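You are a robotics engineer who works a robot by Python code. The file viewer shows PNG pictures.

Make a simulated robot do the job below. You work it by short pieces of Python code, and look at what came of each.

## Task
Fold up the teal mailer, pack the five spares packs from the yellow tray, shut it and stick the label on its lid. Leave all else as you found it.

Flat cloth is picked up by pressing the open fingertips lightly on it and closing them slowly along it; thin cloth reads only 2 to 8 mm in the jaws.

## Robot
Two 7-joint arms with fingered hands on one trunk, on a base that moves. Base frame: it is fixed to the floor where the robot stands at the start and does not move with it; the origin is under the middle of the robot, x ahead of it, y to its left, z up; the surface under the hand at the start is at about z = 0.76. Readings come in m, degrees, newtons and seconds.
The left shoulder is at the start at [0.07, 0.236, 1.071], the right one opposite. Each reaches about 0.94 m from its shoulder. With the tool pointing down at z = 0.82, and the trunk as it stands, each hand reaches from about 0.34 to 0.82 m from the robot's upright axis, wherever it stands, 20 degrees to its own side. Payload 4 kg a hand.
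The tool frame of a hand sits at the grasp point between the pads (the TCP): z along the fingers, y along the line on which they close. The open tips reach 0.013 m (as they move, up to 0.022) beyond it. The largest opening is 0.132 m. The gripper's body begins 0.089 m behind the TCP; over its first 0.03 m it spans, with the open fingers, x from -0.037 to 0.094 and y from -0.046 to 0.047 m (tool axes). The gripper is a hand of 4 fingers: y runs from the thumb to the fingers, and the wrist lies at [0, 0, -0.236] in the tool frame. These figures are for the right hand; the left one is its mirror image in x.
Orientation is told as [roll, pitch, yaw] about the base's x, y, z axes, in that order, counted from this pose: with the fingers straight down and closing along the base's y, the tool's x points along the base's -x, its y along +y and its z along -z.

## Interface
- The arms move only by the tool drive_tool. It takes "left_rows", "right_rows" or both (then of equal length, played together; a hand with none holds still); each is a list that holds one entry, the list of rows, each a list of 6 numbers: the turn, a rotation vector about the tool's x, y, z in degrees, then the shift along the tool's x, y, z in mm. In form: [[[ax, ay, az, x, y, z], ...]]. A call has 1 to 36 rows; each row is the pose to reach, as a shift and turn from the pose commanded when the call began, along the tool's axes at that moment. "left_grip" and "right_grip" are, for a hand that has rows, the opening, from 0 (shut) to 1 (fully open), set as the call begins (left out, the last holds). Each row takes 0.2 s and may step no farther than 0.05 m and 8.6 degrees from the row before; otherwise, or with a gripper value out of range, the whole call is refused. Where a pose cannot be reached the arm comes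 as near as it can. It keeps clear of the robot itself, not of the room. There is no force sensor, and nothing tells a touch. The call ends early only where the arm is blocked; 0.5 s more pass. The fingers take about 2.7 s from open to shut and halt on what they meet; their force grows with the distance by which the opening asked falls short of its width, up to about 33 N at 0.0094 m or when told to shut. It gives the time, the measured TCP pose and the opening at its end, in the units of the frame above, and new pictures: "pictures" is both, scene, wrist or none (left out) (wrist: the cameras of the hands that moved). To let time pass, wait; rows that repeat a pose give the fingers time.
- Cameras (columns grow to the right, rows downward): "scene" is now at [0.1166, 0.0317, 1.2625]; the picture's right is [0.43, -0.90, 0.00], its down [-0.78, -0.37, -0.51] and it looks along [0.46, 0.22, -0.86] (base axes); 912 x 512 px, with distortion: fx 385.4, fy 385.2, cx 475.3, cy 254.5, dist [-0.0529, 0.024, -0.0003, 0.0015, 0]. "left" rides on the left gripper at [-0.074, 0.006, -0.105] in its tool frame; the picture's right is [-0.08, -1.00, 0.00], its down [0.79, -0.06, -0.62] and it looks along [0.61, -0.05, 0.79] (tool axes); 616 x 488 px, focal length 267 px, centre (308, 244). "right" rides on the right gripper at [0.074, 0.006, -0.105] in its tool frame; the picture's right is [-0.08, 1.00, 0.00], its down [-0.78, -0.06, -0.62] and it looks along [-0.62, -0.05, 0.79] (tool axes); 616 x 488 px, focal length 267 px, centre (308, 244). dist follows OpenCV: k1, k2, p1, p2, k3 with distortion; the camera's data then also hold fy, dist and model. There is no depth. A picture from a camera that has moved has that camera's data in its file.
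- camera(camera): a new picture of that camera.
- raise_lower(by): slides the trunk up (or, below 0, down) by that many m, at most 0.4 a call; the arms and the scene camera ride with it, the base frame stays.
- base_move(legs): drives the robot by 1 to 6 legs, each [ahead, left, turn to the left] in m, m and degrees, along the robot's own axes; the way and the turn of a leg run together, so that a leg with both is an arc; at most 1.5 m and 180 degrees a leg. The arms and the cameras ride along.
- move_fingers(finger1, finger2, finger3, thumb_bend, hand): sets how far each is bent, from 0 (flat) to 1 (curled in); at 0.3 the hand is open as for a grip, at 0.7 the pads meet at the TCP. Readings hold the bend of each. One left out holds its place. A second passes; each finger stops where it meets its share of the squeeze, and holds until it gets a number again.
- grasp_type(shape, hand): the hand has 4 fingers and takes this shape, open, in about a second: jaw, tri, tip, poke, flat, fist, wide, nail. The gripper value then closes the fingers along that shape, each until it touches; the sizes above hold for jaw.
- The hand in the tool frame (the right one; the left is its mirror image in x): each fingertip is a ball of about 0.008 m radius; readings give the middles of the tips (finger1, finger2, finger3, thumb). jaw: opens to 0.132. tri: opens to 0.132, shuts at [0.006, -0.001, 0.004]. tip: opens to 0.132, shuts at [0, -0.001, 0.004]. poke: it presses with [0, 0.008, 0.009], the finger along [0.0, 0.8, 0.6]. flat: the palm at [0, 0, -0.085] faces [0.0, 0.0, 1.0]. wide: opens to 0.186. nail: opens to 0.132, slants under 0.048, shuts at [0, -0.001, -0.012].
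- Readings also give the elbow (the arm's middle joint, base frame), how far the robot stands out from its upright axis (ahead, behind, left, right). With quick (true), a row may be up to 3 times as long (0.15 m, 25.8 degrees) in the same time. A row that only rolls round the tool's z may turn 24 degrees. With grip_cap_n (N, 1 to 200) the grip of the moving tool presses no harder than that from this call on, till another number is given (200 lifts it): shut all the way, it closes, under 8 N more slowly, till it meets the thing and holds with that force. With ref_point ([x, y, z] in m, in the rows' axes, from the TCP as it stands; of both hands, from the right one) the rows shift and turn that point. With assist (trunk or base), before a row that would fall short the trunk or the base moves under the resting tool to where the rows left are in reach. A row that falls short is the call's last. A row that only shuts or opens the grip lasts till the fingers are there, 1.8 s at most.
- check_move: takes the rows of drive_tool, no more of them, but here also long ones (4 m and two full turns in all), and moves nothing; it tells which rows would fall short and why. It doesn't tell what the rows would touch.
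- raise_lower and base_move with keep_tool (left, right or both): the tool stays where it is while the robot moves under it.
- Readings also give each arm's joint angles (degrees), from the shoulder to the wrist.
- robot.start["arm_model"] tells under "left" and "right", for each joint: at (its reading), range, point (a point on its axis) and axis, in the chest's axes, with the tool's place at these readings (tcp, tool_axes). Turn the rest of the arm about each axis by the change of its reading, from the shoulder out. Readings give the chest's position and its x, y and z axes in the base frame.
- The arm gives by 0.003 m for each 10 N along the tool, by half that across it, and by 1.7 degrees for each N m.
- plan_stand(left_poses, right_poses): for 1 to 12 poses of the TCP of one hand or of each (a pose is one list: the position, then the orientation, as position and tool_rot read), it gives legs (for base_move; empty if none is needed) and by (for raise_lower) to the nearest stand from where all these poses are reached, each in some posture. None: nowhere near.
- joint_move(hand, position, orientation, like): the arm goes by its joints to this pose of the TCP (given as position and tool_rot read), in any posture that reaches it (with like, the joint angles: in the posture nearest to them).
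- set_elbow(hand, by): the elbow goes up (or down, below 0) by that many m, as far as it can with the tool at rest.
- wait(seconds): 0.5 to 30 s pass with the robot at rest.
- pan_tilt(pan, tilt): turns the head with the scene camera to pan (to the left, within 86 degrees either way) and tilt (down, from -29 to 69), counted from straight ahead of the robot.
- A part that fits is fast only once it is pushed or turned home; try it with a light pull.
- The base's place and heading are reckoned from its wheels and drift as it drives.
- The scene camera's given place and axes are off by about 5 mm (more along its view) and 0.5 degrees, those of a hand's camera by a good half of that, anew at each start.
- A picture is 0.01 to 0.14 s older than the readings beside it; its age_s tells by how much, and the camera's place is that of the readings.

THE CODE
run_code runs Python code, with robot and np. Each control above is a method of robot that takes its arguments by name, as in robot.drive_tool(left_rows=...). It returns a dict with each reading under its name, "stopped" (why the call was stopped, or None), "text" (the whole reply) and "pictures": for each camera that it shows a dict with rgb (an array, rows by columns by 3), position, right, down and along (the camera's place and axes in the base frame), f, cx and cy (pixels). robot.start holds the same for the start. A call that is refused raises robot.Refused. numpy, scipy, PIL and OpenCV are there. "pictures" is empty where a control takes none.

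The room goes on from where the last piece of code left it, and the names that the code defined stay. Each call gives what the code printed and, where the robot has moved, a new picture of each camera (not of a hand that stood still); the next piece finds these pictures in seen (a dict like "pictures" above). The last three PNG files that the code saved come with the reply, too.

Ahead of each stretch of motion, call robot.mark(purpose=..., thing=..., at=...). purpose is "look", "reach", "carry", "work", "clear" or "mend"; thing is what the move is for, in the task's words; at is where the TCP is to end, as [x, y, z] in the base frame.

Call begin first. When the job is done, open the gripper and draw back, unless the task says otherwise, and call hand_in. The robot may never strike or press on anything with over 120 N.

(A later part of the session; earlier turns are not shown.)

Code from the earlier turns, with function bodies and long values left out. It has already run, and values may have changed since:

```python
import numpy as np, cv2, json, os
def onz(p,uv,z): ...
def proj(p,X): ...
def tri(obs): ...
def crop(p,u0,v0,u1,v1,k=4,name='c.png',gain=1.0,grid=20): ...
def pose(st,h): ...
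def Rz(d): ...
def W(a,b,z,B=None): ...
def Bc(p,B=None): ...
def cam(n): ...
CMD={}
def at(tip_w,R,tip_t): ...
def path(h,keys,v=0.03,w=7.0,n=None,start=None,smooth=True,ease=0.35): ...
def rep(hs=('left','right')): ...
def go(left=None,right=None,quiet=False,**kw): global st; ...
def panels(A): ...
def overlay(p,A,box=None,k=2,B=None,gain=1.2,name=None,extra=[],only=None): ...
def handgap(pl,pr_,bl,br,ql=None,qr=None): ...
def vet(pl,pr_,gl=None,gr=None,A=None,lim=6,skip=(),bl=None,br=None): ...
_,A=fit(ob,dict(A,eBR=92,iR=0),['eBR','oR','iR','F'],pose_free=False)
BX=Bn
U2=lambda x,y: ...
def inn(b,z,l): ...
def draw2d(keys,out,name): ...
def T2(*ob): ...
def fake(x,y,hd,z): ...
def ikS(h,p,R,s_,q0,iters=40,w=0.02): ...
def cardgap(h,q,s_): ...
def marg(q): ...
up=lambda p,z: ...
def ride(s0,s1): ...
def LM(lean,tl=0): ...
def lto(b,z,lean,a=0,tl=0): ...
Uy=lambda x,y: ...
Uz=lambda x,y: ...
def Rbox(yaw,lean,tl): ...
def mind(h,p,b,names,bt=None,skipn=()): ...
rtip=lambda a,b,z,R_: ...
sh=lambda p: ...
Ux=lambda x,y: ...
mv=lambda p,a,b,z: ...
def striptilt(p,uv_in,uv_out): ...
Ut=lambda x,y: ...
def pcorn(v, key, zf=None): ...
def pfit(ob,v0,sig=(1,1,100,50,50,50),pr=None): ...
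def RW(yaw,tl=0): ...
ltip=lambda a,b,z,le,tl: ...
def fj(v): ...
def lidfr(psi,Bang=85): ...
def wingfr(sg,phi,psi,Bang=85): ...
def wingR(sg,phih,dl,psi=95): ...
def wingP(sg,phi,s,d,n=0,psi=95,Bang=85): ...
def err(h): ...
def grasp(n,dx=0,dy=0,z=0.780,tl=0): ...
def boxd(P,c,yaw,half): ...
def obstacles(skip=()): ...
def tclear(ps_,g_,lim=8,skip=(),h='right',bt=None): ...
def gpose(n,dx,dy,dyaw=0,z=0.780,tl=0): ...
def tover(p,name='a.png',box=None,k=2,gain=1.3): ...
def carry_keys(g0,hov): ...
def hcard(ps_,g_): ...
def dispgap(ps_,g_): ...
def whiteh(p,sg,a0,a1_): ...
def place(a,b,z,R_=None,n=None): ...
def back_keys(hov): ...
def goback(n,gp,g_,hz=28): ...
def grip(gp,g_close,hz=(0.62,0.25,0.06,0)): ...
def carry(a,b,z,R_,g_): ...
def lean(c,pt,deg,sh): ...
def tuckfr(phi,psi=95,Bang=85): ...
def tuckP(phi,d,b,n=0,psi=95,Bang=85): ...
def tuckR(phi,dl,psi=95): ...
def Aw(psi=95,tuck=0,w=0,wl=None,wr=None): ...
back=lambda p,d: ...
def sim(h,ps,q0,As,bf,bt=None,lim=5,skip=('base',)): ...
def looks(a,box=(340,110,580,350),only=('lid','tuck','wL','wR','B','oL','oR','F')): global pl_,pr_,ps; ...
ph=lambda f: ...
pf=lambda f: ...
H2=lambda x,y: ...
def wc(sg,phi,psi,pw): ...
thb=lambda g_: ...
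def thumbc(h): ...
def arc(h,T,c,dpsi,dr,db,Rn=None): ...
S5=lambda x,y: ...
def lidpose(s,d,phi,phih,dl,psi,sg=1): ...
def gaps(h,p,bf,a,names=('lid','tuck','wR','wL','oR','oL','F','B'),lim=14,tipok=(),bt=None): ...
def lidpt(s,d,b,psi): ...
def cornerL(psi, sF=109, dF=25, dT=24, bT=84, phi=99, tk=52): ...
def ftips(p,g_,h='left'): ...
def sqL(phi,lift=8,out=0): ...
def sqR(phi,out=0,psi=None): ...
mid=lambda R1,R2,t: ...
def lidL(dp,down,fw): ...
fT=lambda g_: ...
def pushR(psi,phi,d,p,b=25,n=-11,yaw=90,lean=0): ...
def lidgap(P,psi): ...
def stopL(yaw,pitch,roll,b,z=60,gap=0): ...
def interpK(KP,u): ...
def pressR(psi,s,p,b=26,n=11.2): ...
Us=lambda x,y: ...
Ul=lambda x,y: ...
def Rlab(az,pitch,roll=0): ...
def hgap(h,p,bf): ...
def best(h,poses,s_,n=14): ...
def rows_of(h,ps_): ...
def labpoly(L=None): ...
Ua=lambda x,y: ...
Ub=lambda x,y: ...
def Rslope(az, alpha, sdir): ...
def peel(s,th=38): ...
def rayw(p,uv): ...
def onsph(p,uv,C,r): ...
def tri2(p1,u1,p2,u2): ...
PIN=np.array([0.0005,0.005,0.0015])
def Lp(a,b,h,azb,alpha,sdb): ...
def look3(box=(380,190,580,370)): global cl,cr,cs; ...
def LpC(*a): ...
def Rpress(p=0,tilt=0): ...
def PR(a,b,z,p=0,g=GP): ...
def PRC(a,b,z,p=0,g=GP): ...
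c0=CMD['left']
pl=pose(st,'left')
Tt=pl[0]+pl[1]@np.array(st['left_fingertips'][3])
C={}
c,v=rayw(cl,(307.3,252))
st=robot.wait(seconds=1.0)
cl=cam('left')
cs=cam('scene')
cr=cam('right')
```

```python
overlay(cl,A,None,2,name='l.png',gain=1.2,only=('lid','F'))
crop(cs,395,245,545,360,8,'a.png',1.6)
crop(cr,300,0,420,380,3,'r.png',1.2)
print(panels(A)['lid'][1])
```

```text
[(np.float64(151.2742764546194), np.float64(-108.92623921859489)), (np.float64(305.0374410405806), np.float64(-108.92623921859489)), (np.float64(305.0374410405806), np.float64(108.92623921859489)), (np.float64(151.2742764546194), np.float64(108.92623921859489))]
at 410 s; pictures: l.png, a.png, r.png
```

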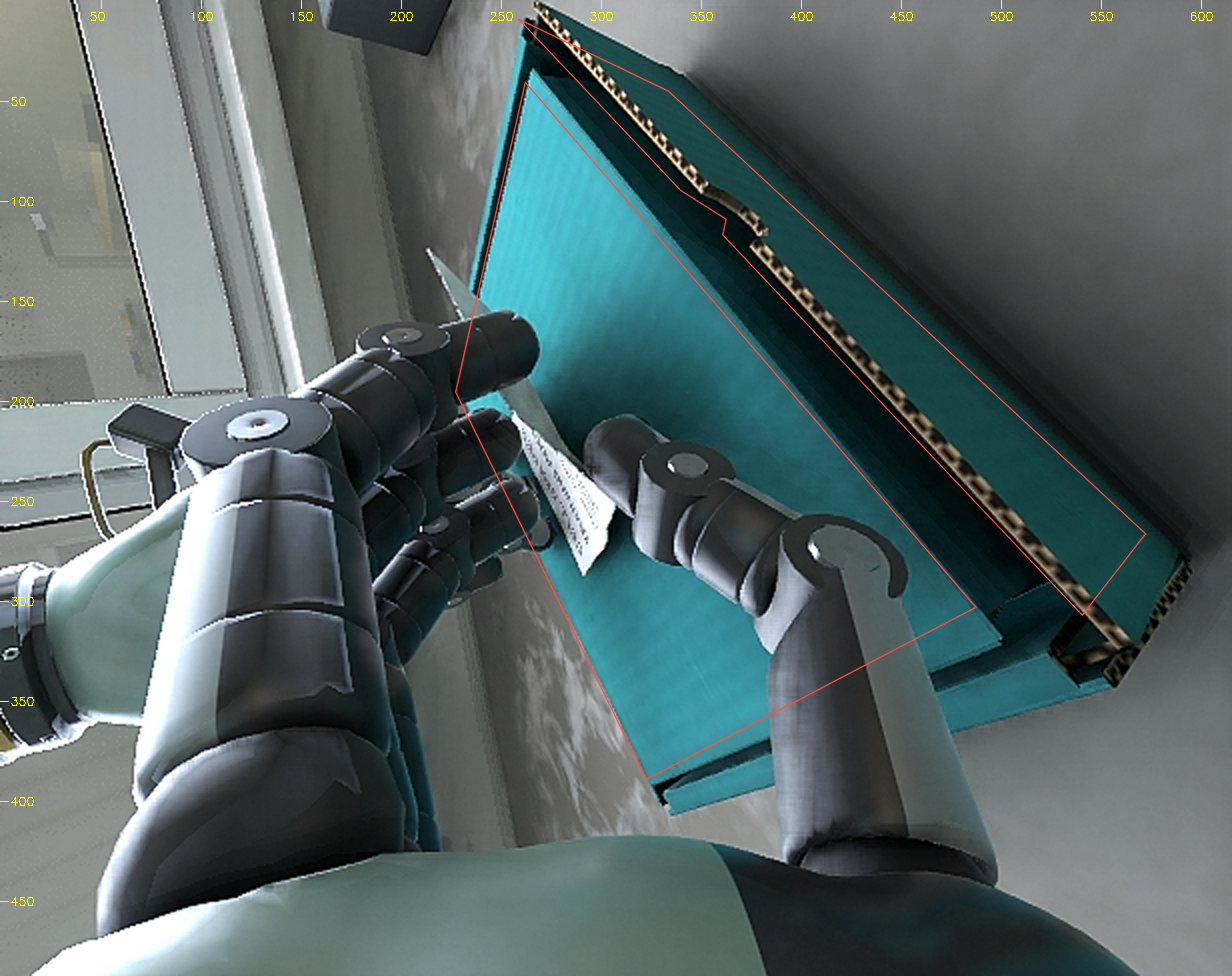

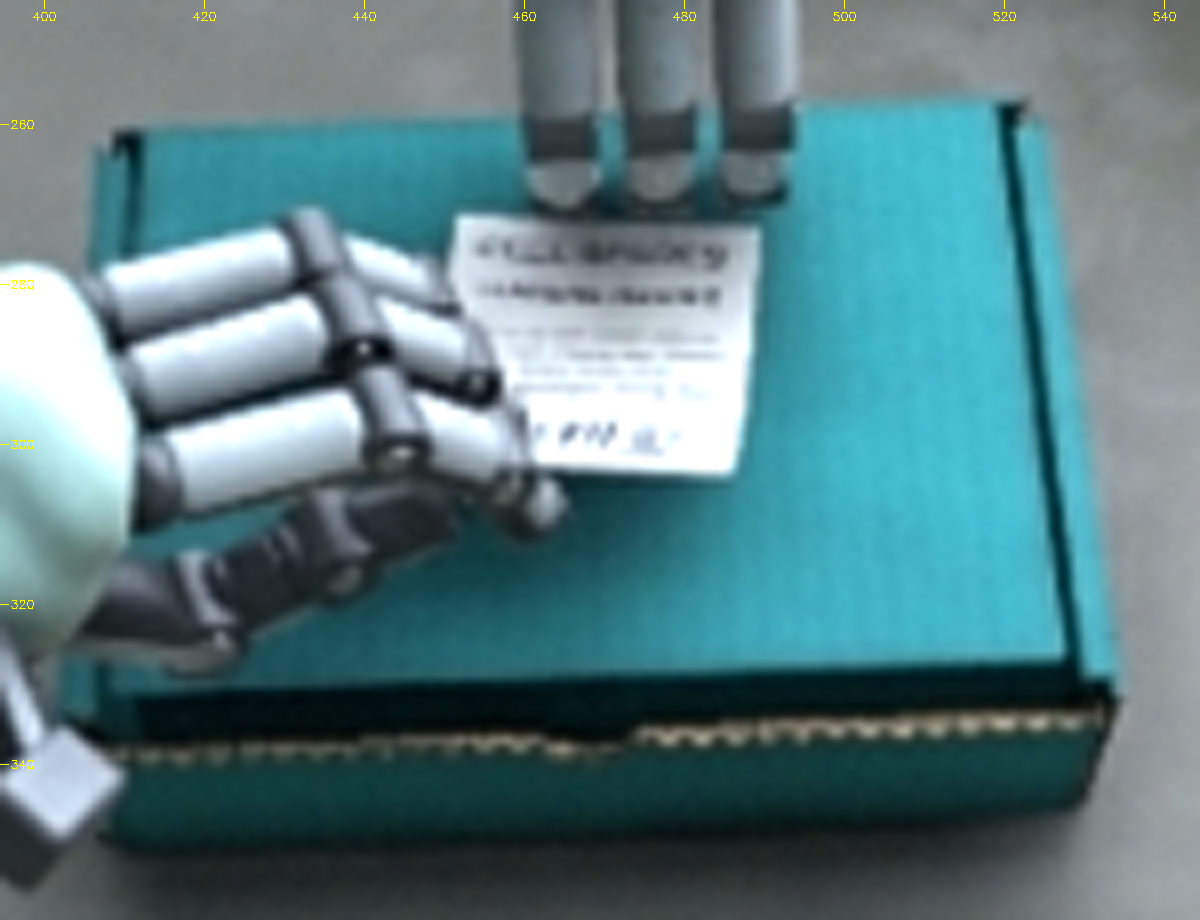

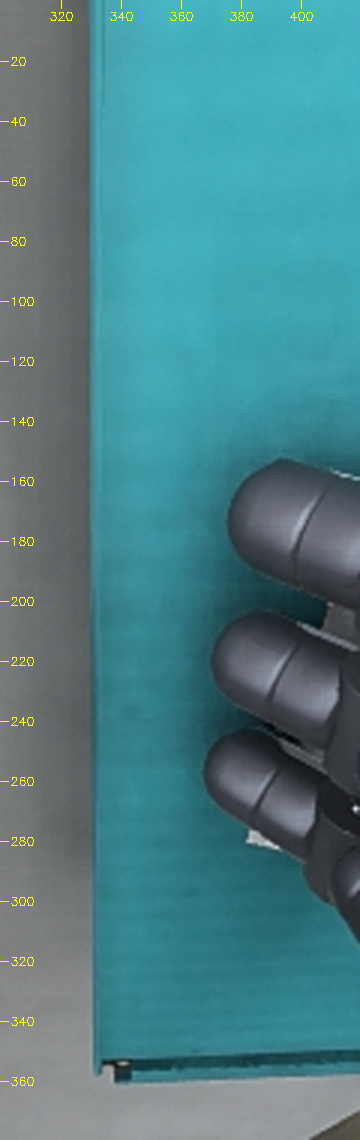

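```python
pts={'BL':[(cs,(412.2,260.8)),(cr,(333.5,352.5))],'BR':[(cs,(519,257))],'FR':[(cs,(527.5,327)),(cl,(265,34.5))],'FL':[(cs,(408.3,331.3)),(cl,(500,321))]}
for k_,o in pts.items():
    print(k_,[np.round(Bc(onz(p,uv,0.763+(0.0745 if k_[0]=='B' else 0.0725))),1) for p,uv in o])
print('back edge',[np.round(Bc(onz(cr,uv,0.8375)),1) for uv in ((333.5,10),(333,180),(333.5,352))])
```

```text
BL [array([ 79.2, 110.4,  74.5]), array([ 81. , 106.2,  74.5])]
BR [array([  74.1, -109.3,   74.5])]
FR [array([ -80.5, -105.5,   72.5]), array([ -76.6, -101.2,   72.5])]
FL [array([-74.9, 113.7,  72.5]), array([-71.2, 116. ,  72.5])]
back edge [array([ 77.1, -94.2,  74.5]), array([ 78.4, -36.9,  74.5]), array([ 81. , 105.5,  74.5])]
at 410 s; pictures: none, as the robot has not moved
```

```python
BX_old=dict(BX)
BX['c']=BX['c']+(Rz(BX['th'])@np.array([-5.3,2.5,0]))[:2]/1000; BX['th']=BX['th']-1.4; TH=BX['th']
TGT=[W(62.75,19,75),W(62.75,-57,75),W(-50.75,-57,73),W(-50.75,19,73),W(62.75,19,75)]
pl=pose(st,'left'); print('pinch now',np.round(Bc(pl[0]+pl[1]@PIN),1))
eL=Rz(TH)@np.array([1.2,-0.7,-1.3])/1000
kL=at(W(-33.4,9.5,106),Rz(-1.4)@c0[1],PIN); kL=(kL[0]-eL,kL[1])
eR=Rz(TH)@np.array([0.2,1.0,1.3])/1000
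cR=CMD['right']
rr=[up(cR,5),up(cR,12)]+path('right',[PRC(56,-19,101)],n=6,start=up(cR,12),ease=0.3)
rl=[CMD['left']]*2+path('left',[kL],n=6,ease=0.6)
print(vet(rl,rr,A=A,bl=0.58,br=0.54,skip=('lid','tuck','F')))
print([gaps('left',(p[0]+eL,p[1]),0.58,A,lim=10,bt=0.73) for p in rl[2:]])
for b_ in (0.58,0.5,0.42,0.3):
    print(b_,[handgap(kL,PR(54,-19,82,p_),b_,0.54) for p_ in (0,-8,-15)])
robot.mark(purpose='mend',thing='label',at=[float(x) for x in np.round(kL[0]+eL,3)])
go(left=rl,right=rr)
pl=pose(st,'left'); print('pinch',np.round(Bc(pl[0]+pl[1]@PIN),1))
look3()
```

```text
pinch now [-43.4  34.4 110.4]
left err 0.000 margins [ 72.  60. 118.  30.  29. 103. 128.] end [ 10.  37. -29. 110. -55. -12.  43.] arm-obstacle mm 401
right err 0.000 margins [ 75.  21.  21.  65.  25.  98. 151.] end [  95.   -1. -125.   69.  -59.   17.  -19.] arm-obstacle mm 225
hand gap (29, 'f3.1', 'f3.0', 7)
CHECK 8 8 every row is in reach
every row is in reach
[{'lid': ('th.1', 9.4)}, {'lid': ('th.1', 8.8)}, {'lid': ('th.1', 8.2)}, {'lid': ('th.1', 7.5)}, {'lid': ('th.1', 6.9)}, {'lid': ('th.1', 6.6)}]
0.58 [(26, 'f3.2', 'f3.0'), (33, 'f3.2', 'f3.0'), (39, 'f3.2', 'f3.1')]
0.5 [(23, 'f3.2', 'f3.0'), (30, 'f3.2', 'f3.0'), (37, 'f3.2', 'f3.1')]
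0.42 [(21, 'f3.2', 'f2.0'), (28, 'f3.2', 'f2.0'), (34, 'f3.2', 'f2.0')]
0.3 [(19, 'f3.2', 'f2.0'), (26, 'f3.2', 'f2.0'), (32, 'f3.2', 'f2.0')]
t 412.2 stopped None trunk 1.2966
left tcp(box) [-35.6  11.8 102.1] err mm [ 1.2 -1.9 -2. ] deg [0.1 0.1 0.1] w 0.0217 bend [0.58, 0.56, 0.58, 0.72]
   tips [[-48.8, -12.7, 124.2], [-26.5, -6.5, 126.2], [-5.2, 0.9, 119.3], [-35.9, 12.4, 100.6]] q [9.2, 36.8, -29.1, 110.5, -54.7, -11.8, 42.6]
right tcp(box) [ 92.5 -20.4 106. ] err mm [ 1.9 -0.4  1.3] deg [-0.3  0.5 -0.2] w 0.0523 bend [0.54, 0.54, 0.54, 0.54]
   tips [[58.1, -43.1, 101.3], [58.9, -20.6, 101.0], [58.5, 3.0, 100.6], [128.4, -20.5, 101.7]] q [95.4, -1.1, -124.6, 68.8, -59.2, 17.2, -19.1]
pinch [-33.4   8.3 105.3]
at 412 s; pictures: scene, right, left, l.png, r.png, a.png
```

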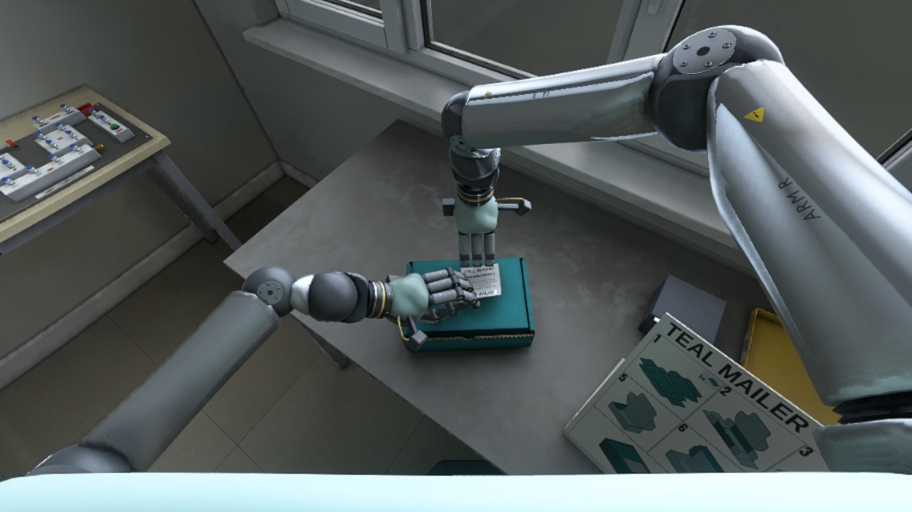

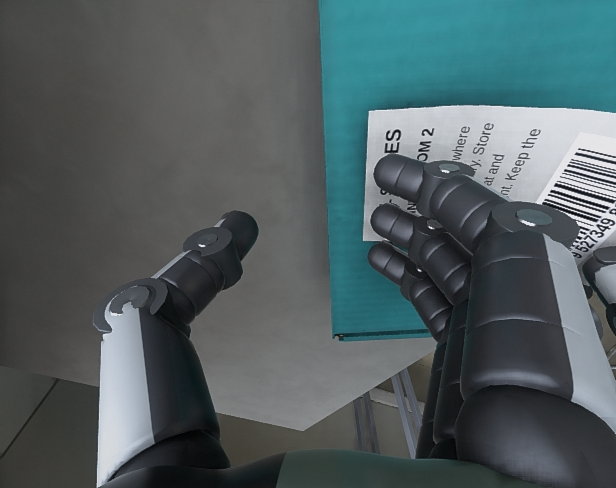

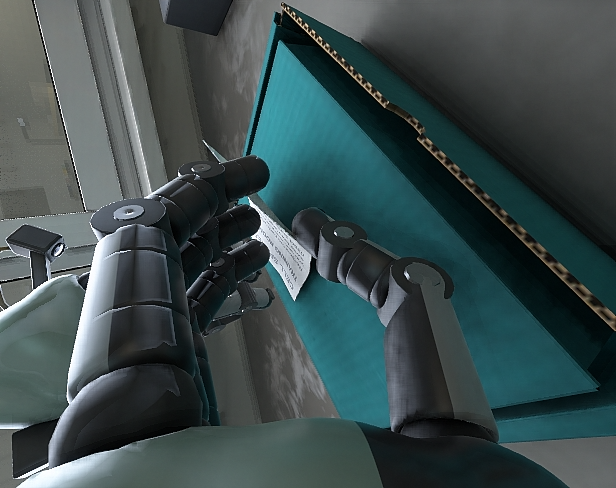

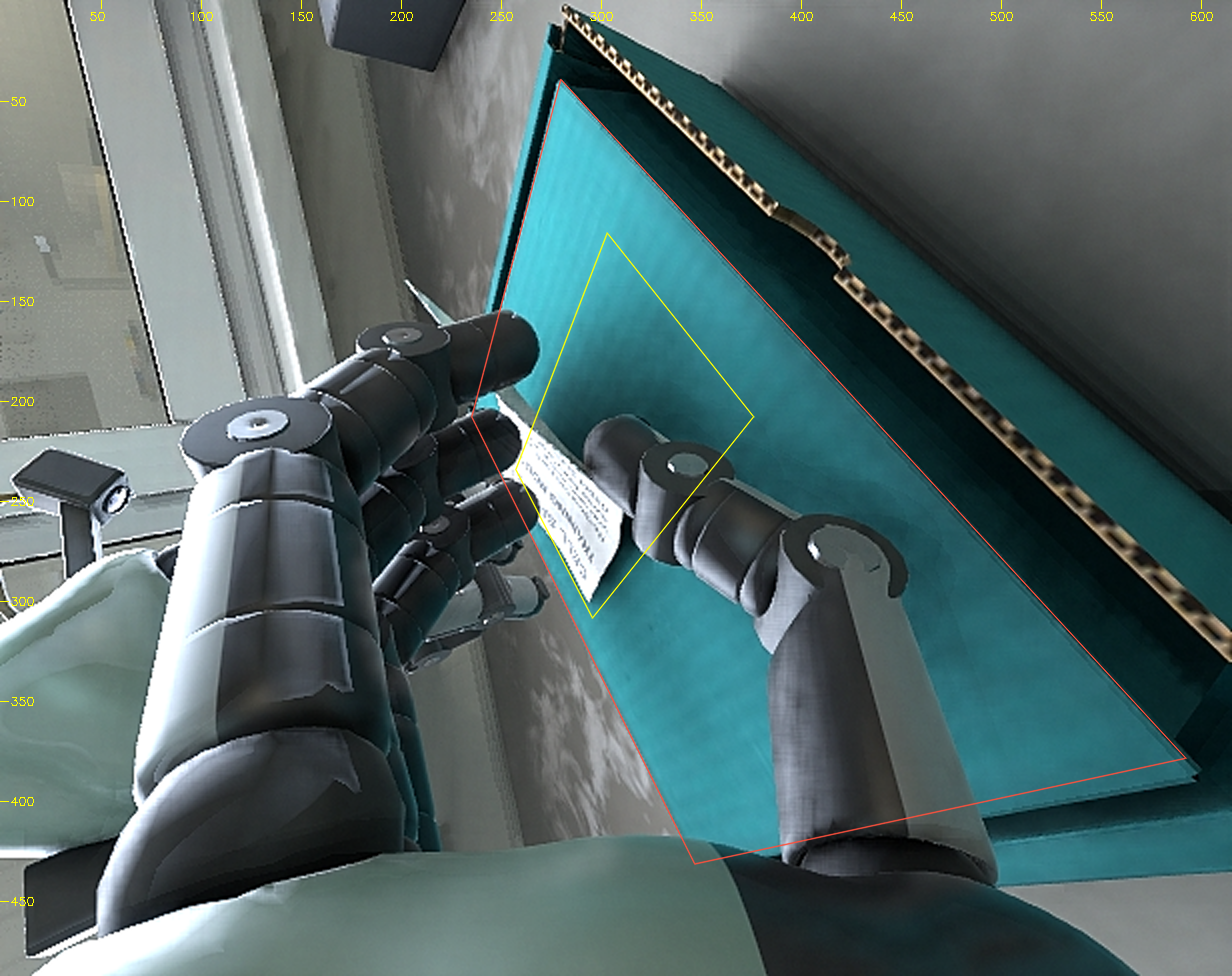

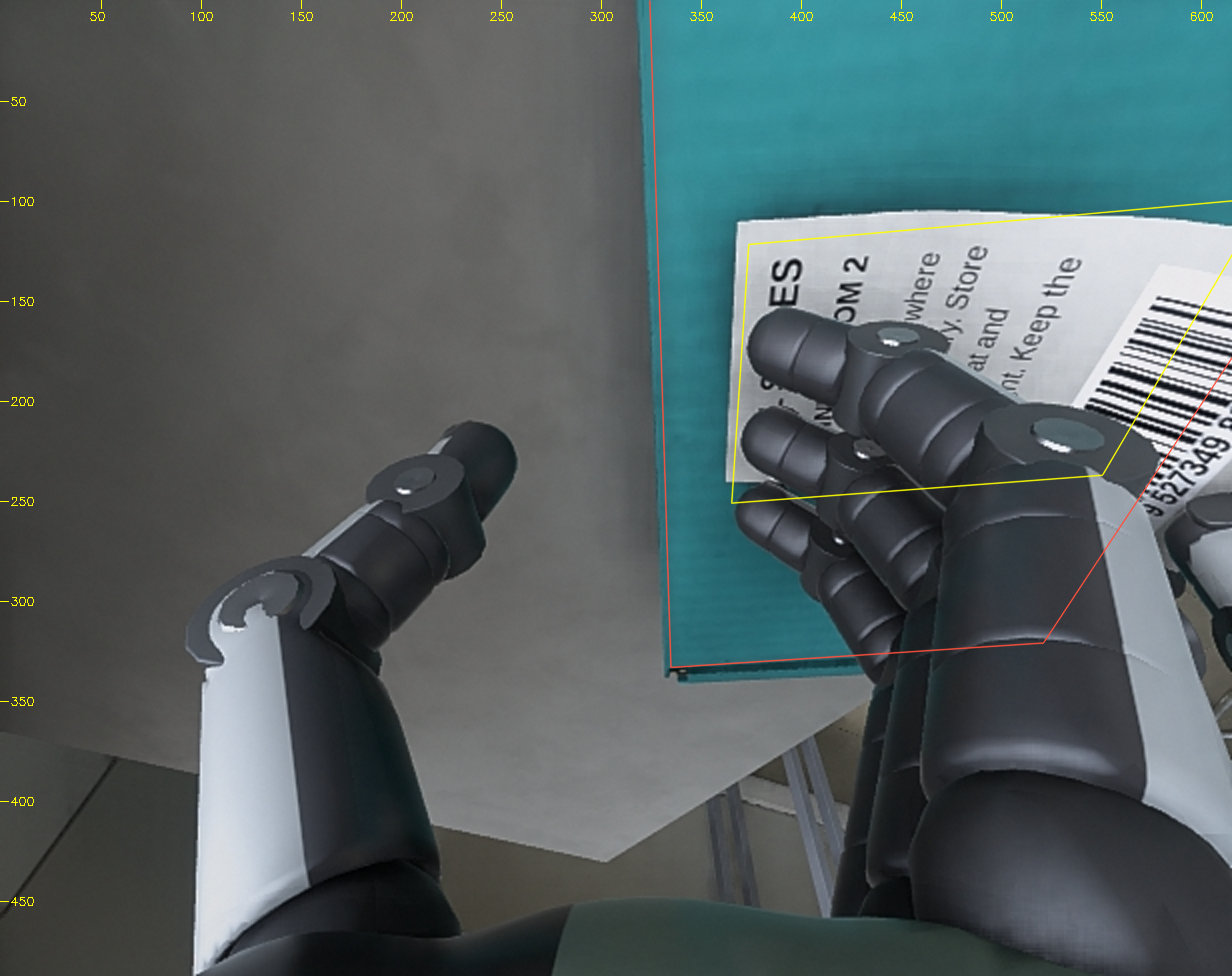

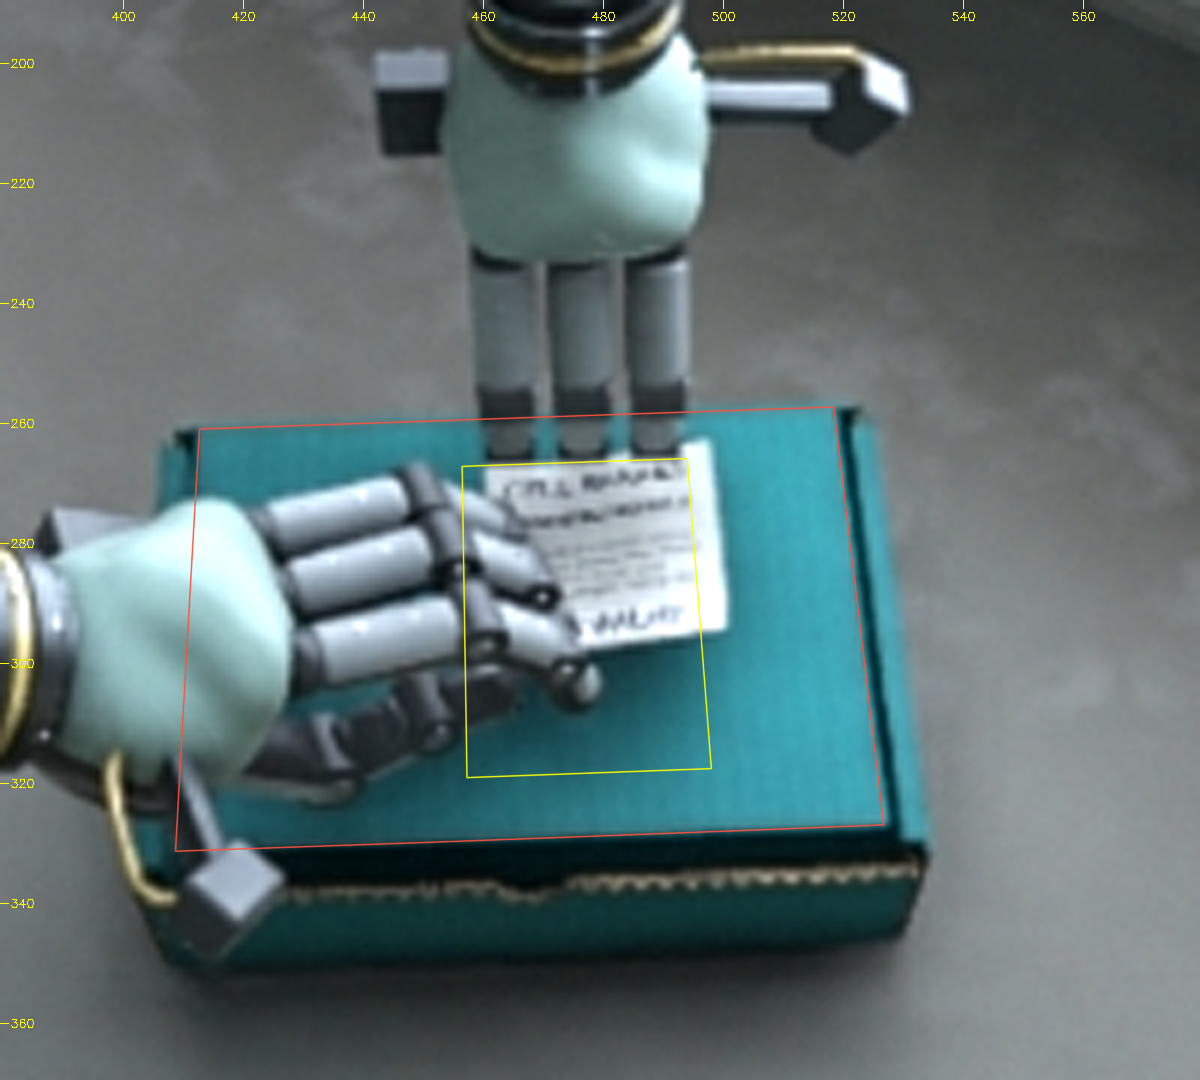

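```python
pl=pose(st,'left'); Tt=pl[0]+pl[1]@np.array(st['left_fingertips'][3]); print('thumb',np.round(Bc(Tt),1))
for nm,obs in (('FR',[(cr,(368.8,110.5)),(cs,(497.6,262.6))]),('FL',[(cr,(363,239.7)),(cl,(295,300.5))]),('NR',[(cl,(202,140)),(cs,(500.5,294.3))])):
    X,e=tri(obs); C[nm]=X; print(nm,np.round(Bc(X),1),e,round(np.linalg.norm(X-Tt)*1000,1))
print(np.linalg.norm(C['FR']-C['NR']),np.linalg.norm(C['FR']-C['FL']),np.linalg.norm(C['NR']-C['FL']))
crop(cl,235,180,335,310,9,'l.png',1.3); crop(cr,500,180,616,340,7,'r.png',1.3); crop(cs,435,255,510,325,14,'a.png',1.8)
```

```text
thumb [-35.9  12.4 100.6]
FR [ 66.3 -63.7  81.5] [array([ 0.5, -1.5]), array([-0.3, -0.1])] 128.8
FL [63.8 12.7 71.6] [array([ 0. , -0.1]), array([0., 0.])] 103.8
NR [-31.4 -59.8 129.3] [array([ 0.6, -1.7]), array([-0.3, -0.5])] 77.8
0.10878571256422895 0.07709119869852693 0.13282369965757004
at 412 s; pictures: l.png, r.png, a.png
```

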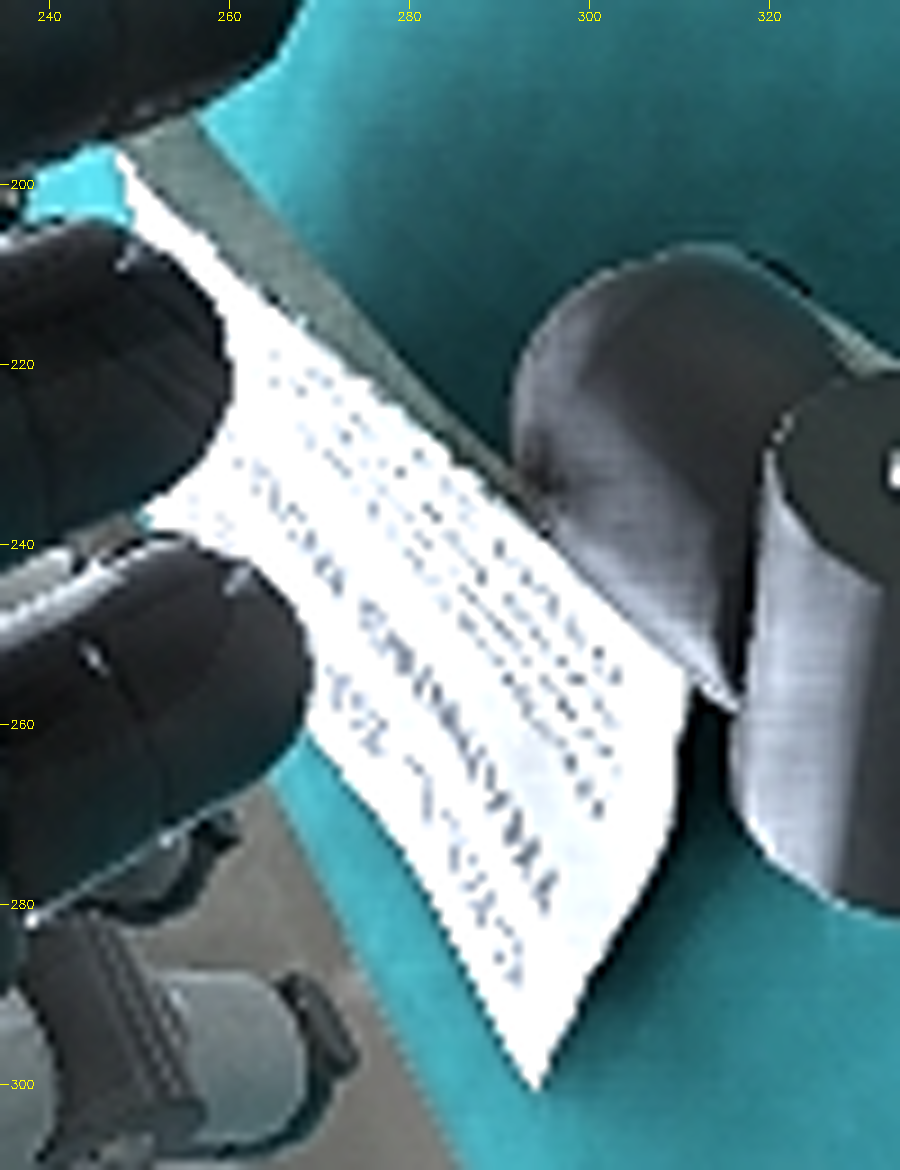

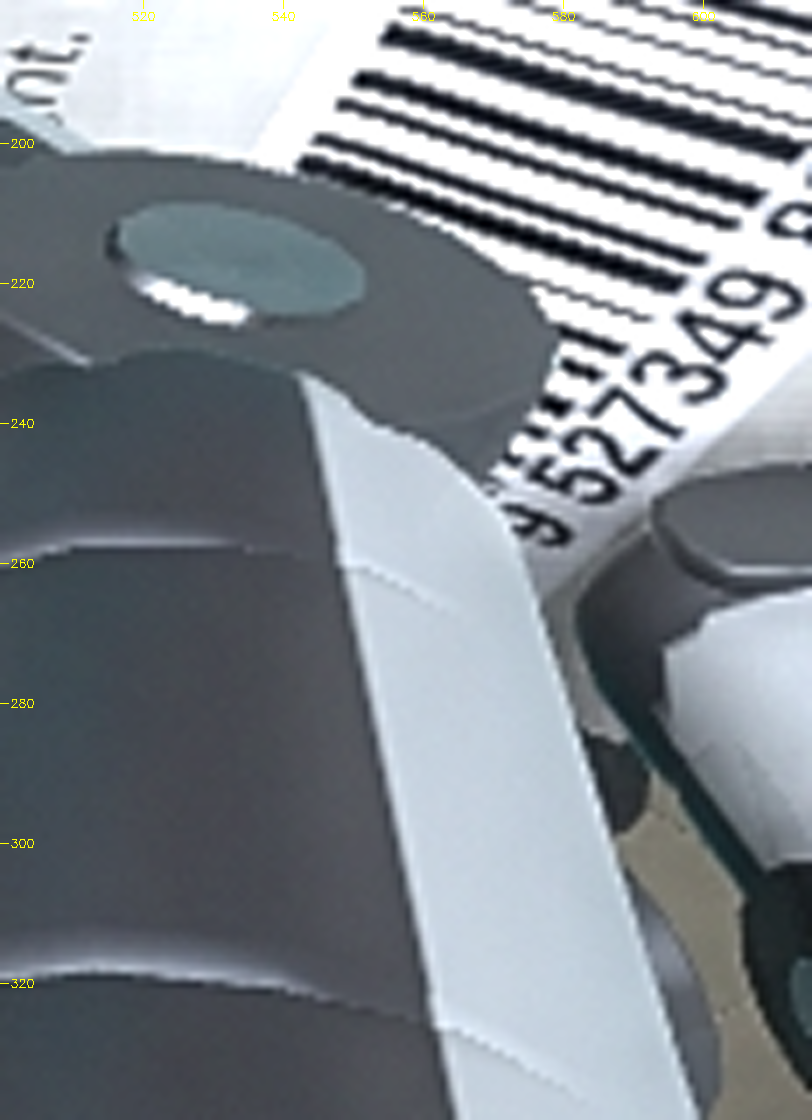

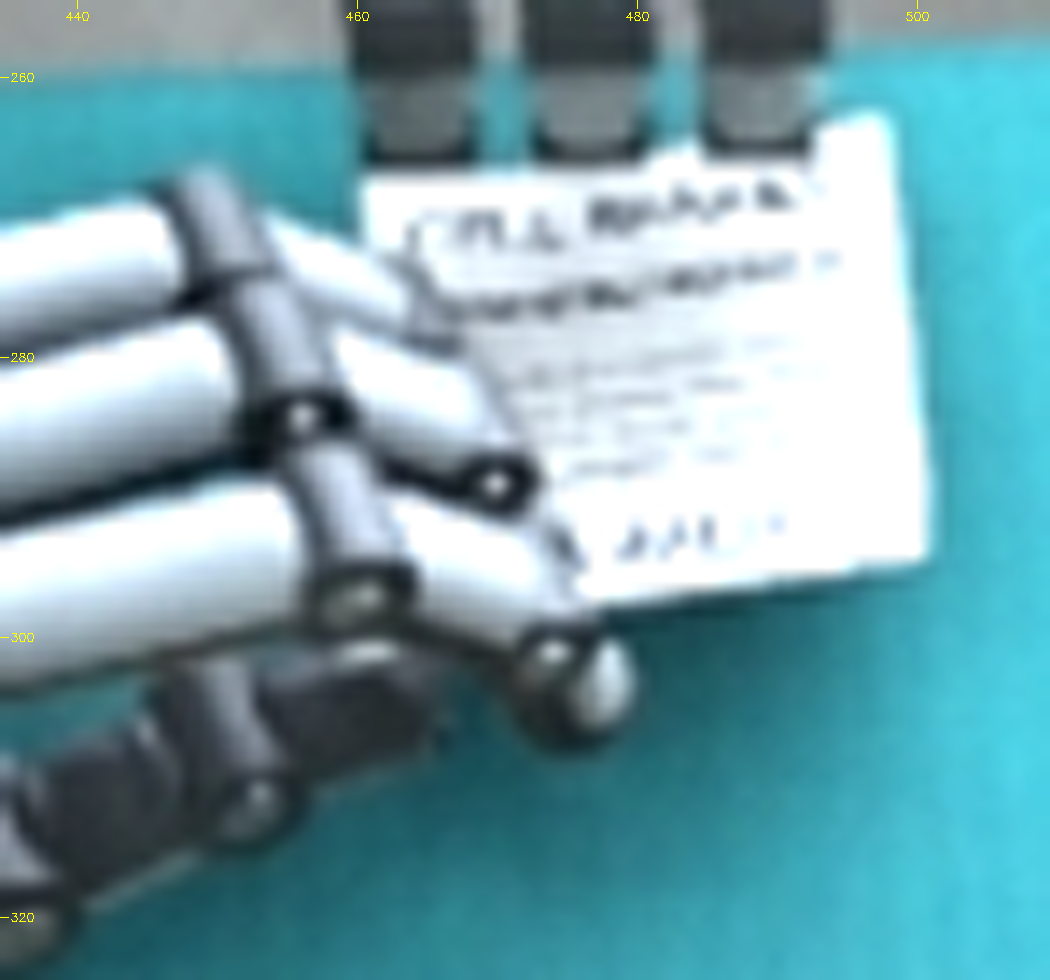

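```python
eR=err('right')
def dab(a,b,zb=78.0,dwell=2): return [PRC(a,b,88),PRC(a,b,82),PRC(a,b,zb+1)]+[PRC(a,b,zb)]*dwell
rr=[PRC(58,-27,99),PRC(58,-34,94)]+dab(58,-35)
robot.mark(purpose='work',thing='label',at=[float(x) for x in np.round(PR(58,-35,82)[0],3)])
go(right=rr); print(st['right_bend'],np.round((err('right')-eR)*1000,1))
look3()
```

```text
t 414.1 stopped None trunk 1.2963
right tcp(box) [ 92.6 -36.1  87.6] err mm [ 1.7 -1.5  5.9] deg [-0.1  0.3 -0.1] w 0.0529 bend [0.54, 0.54, 0.54, 0.54]
   tips [[58.2, -58.8, 82.7], [59.0, -36.3, 82.5], [58.9, -13.2, 81.5], [128.5, -36.1, 83.4]] q [93.6, 0.4, -125.6, 68.7, -57.7, 15.9, -20.4]
[0.54, 0.54, 0.54, 0.54] [ 0.5 -1.   4.6]
at 414 s; pictures: scene, right, l.png, r.png, a.png
```

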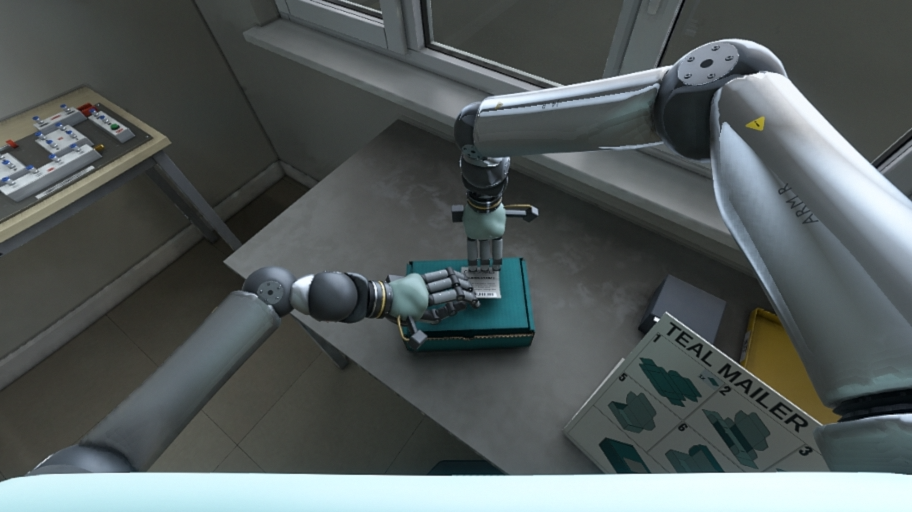

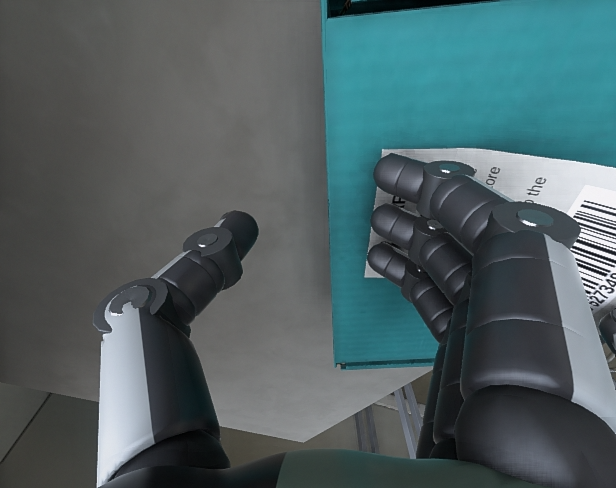

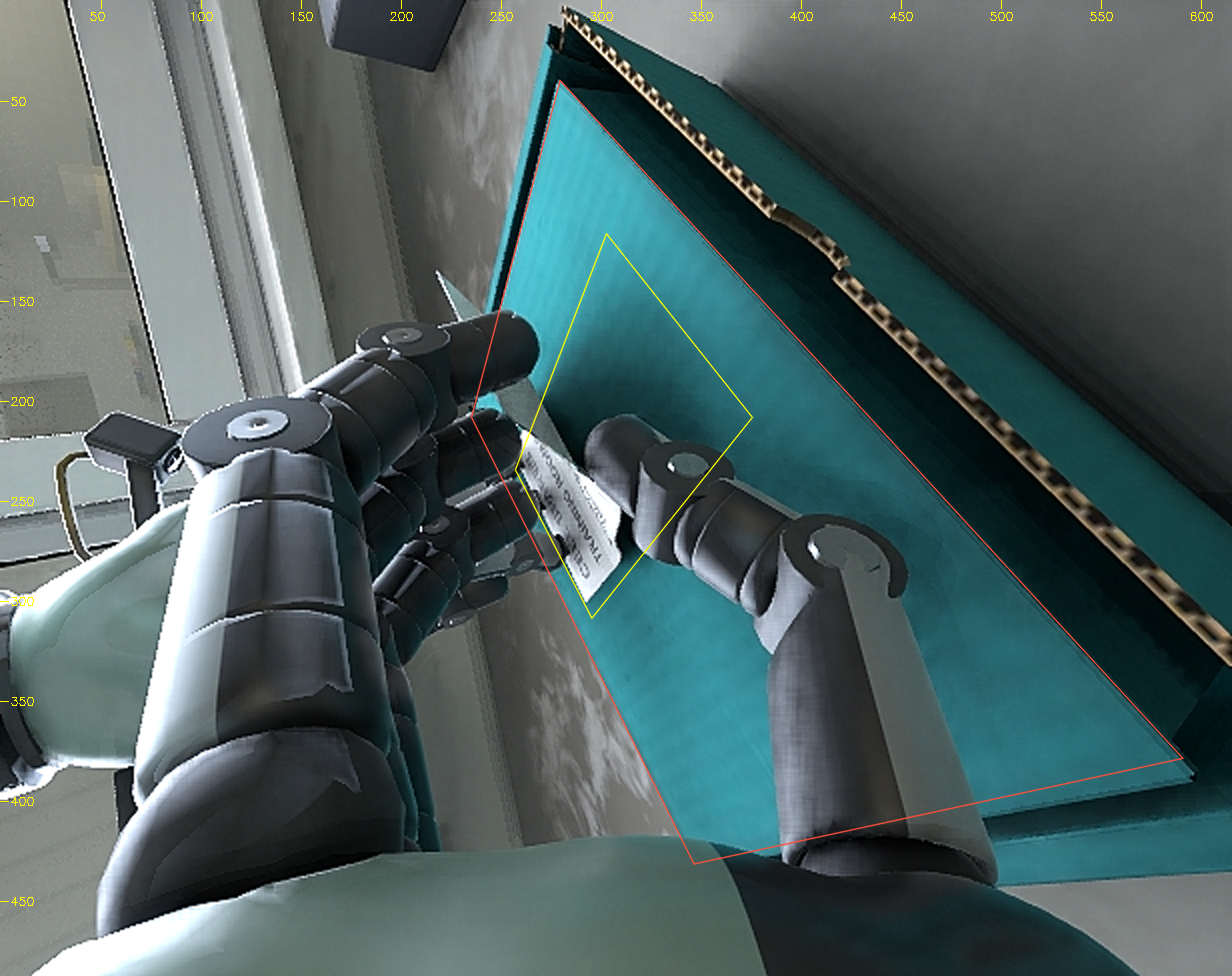

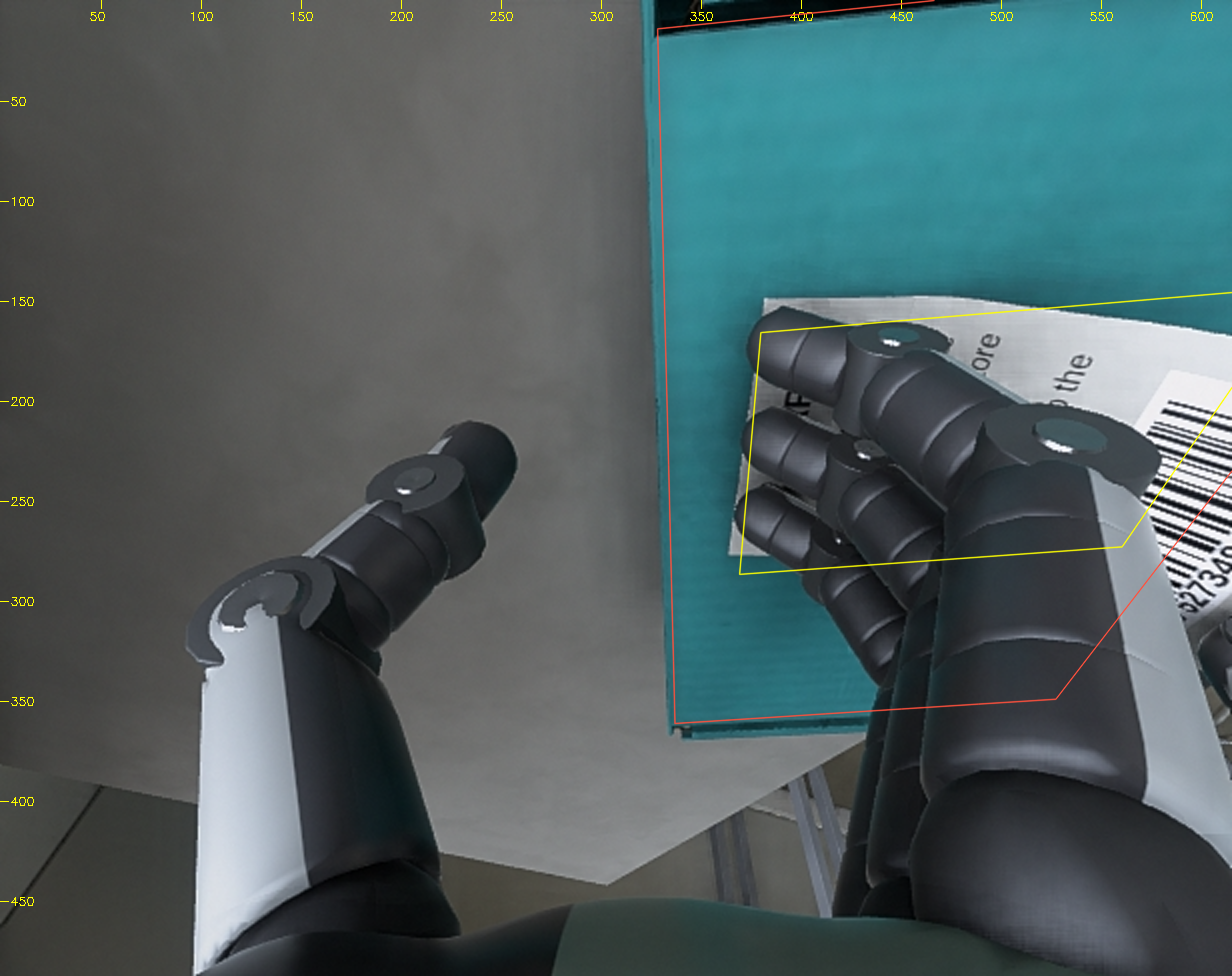

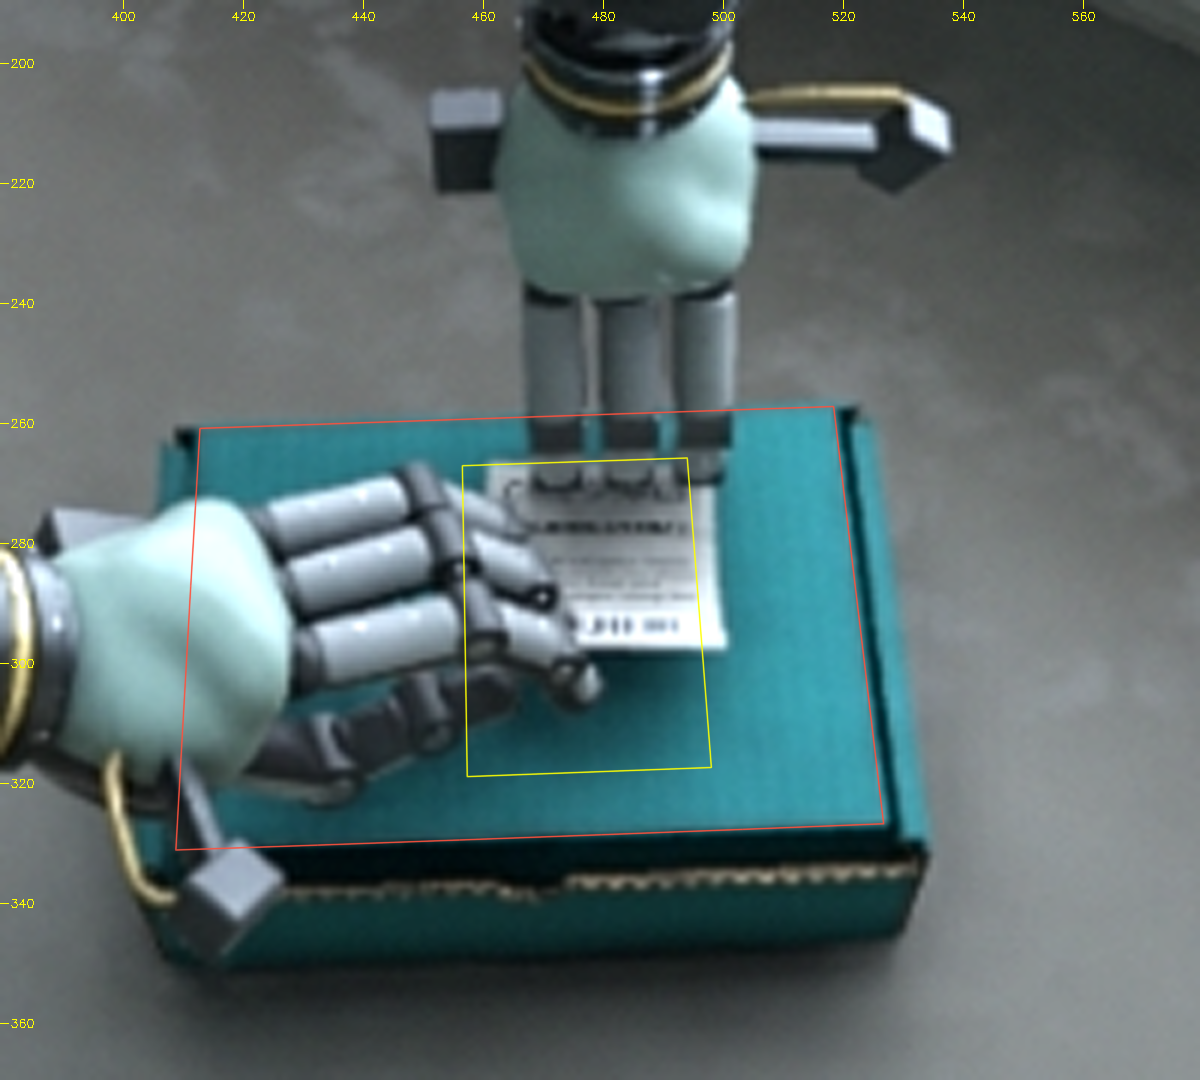

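```python
print([handgap(pose(st,'left'),pose(st,'right'),b_,0.54) for b_ in (0.5,0.4,0.3)])
robot.mark(purpose='clear',thing='label',at=[float(x) for x in np.round(pose(st,'left')[0],3)])
st=robot.move_fingers(hand='left',finger1=0.35,finger2=0.35,finger3=0.35)
rep(['left']); print(st['left_fingertips'],st['left_bend'])
look3(); crop(cl,195,120,345,310,6,'l.png',1.3);
```

```text
[(27, 'f3.2', 'f3.0'), (22, 'f3.2', 'f3.0'), (23, 'f3.2', 'f3.0')]
t 415.4 stopped None trunk 1.2963
left tcp(box) [-36.   11.8 102.4] err mm [ 0.7 -2.  -1.7] deg [0.1 0.1 0.1] w 0.051 bend [0.38, 0.4, 0.38, 0.72]
   tips [[-39.0, -30.5, 152.5], [-18.3, -21.0, 146.3], [4.0, -16.9, 146.2], [-35.9, 11.1, 101.1]] q [9.2, 36.8, -29.1, 110.4, -54.7, -11.7, 42.5]
[[-0.0231, 0.0612, 0.0054], [0.0002, 0.0574, 0.0053], [0.0224, 0.0617, 0.0064], [0.0001, -0.0007, 0.0013]] [0.38, 0.4, 0.38, 0.72]
at 415 s; pictures: scene, left, r.png, a.png, l.png
```

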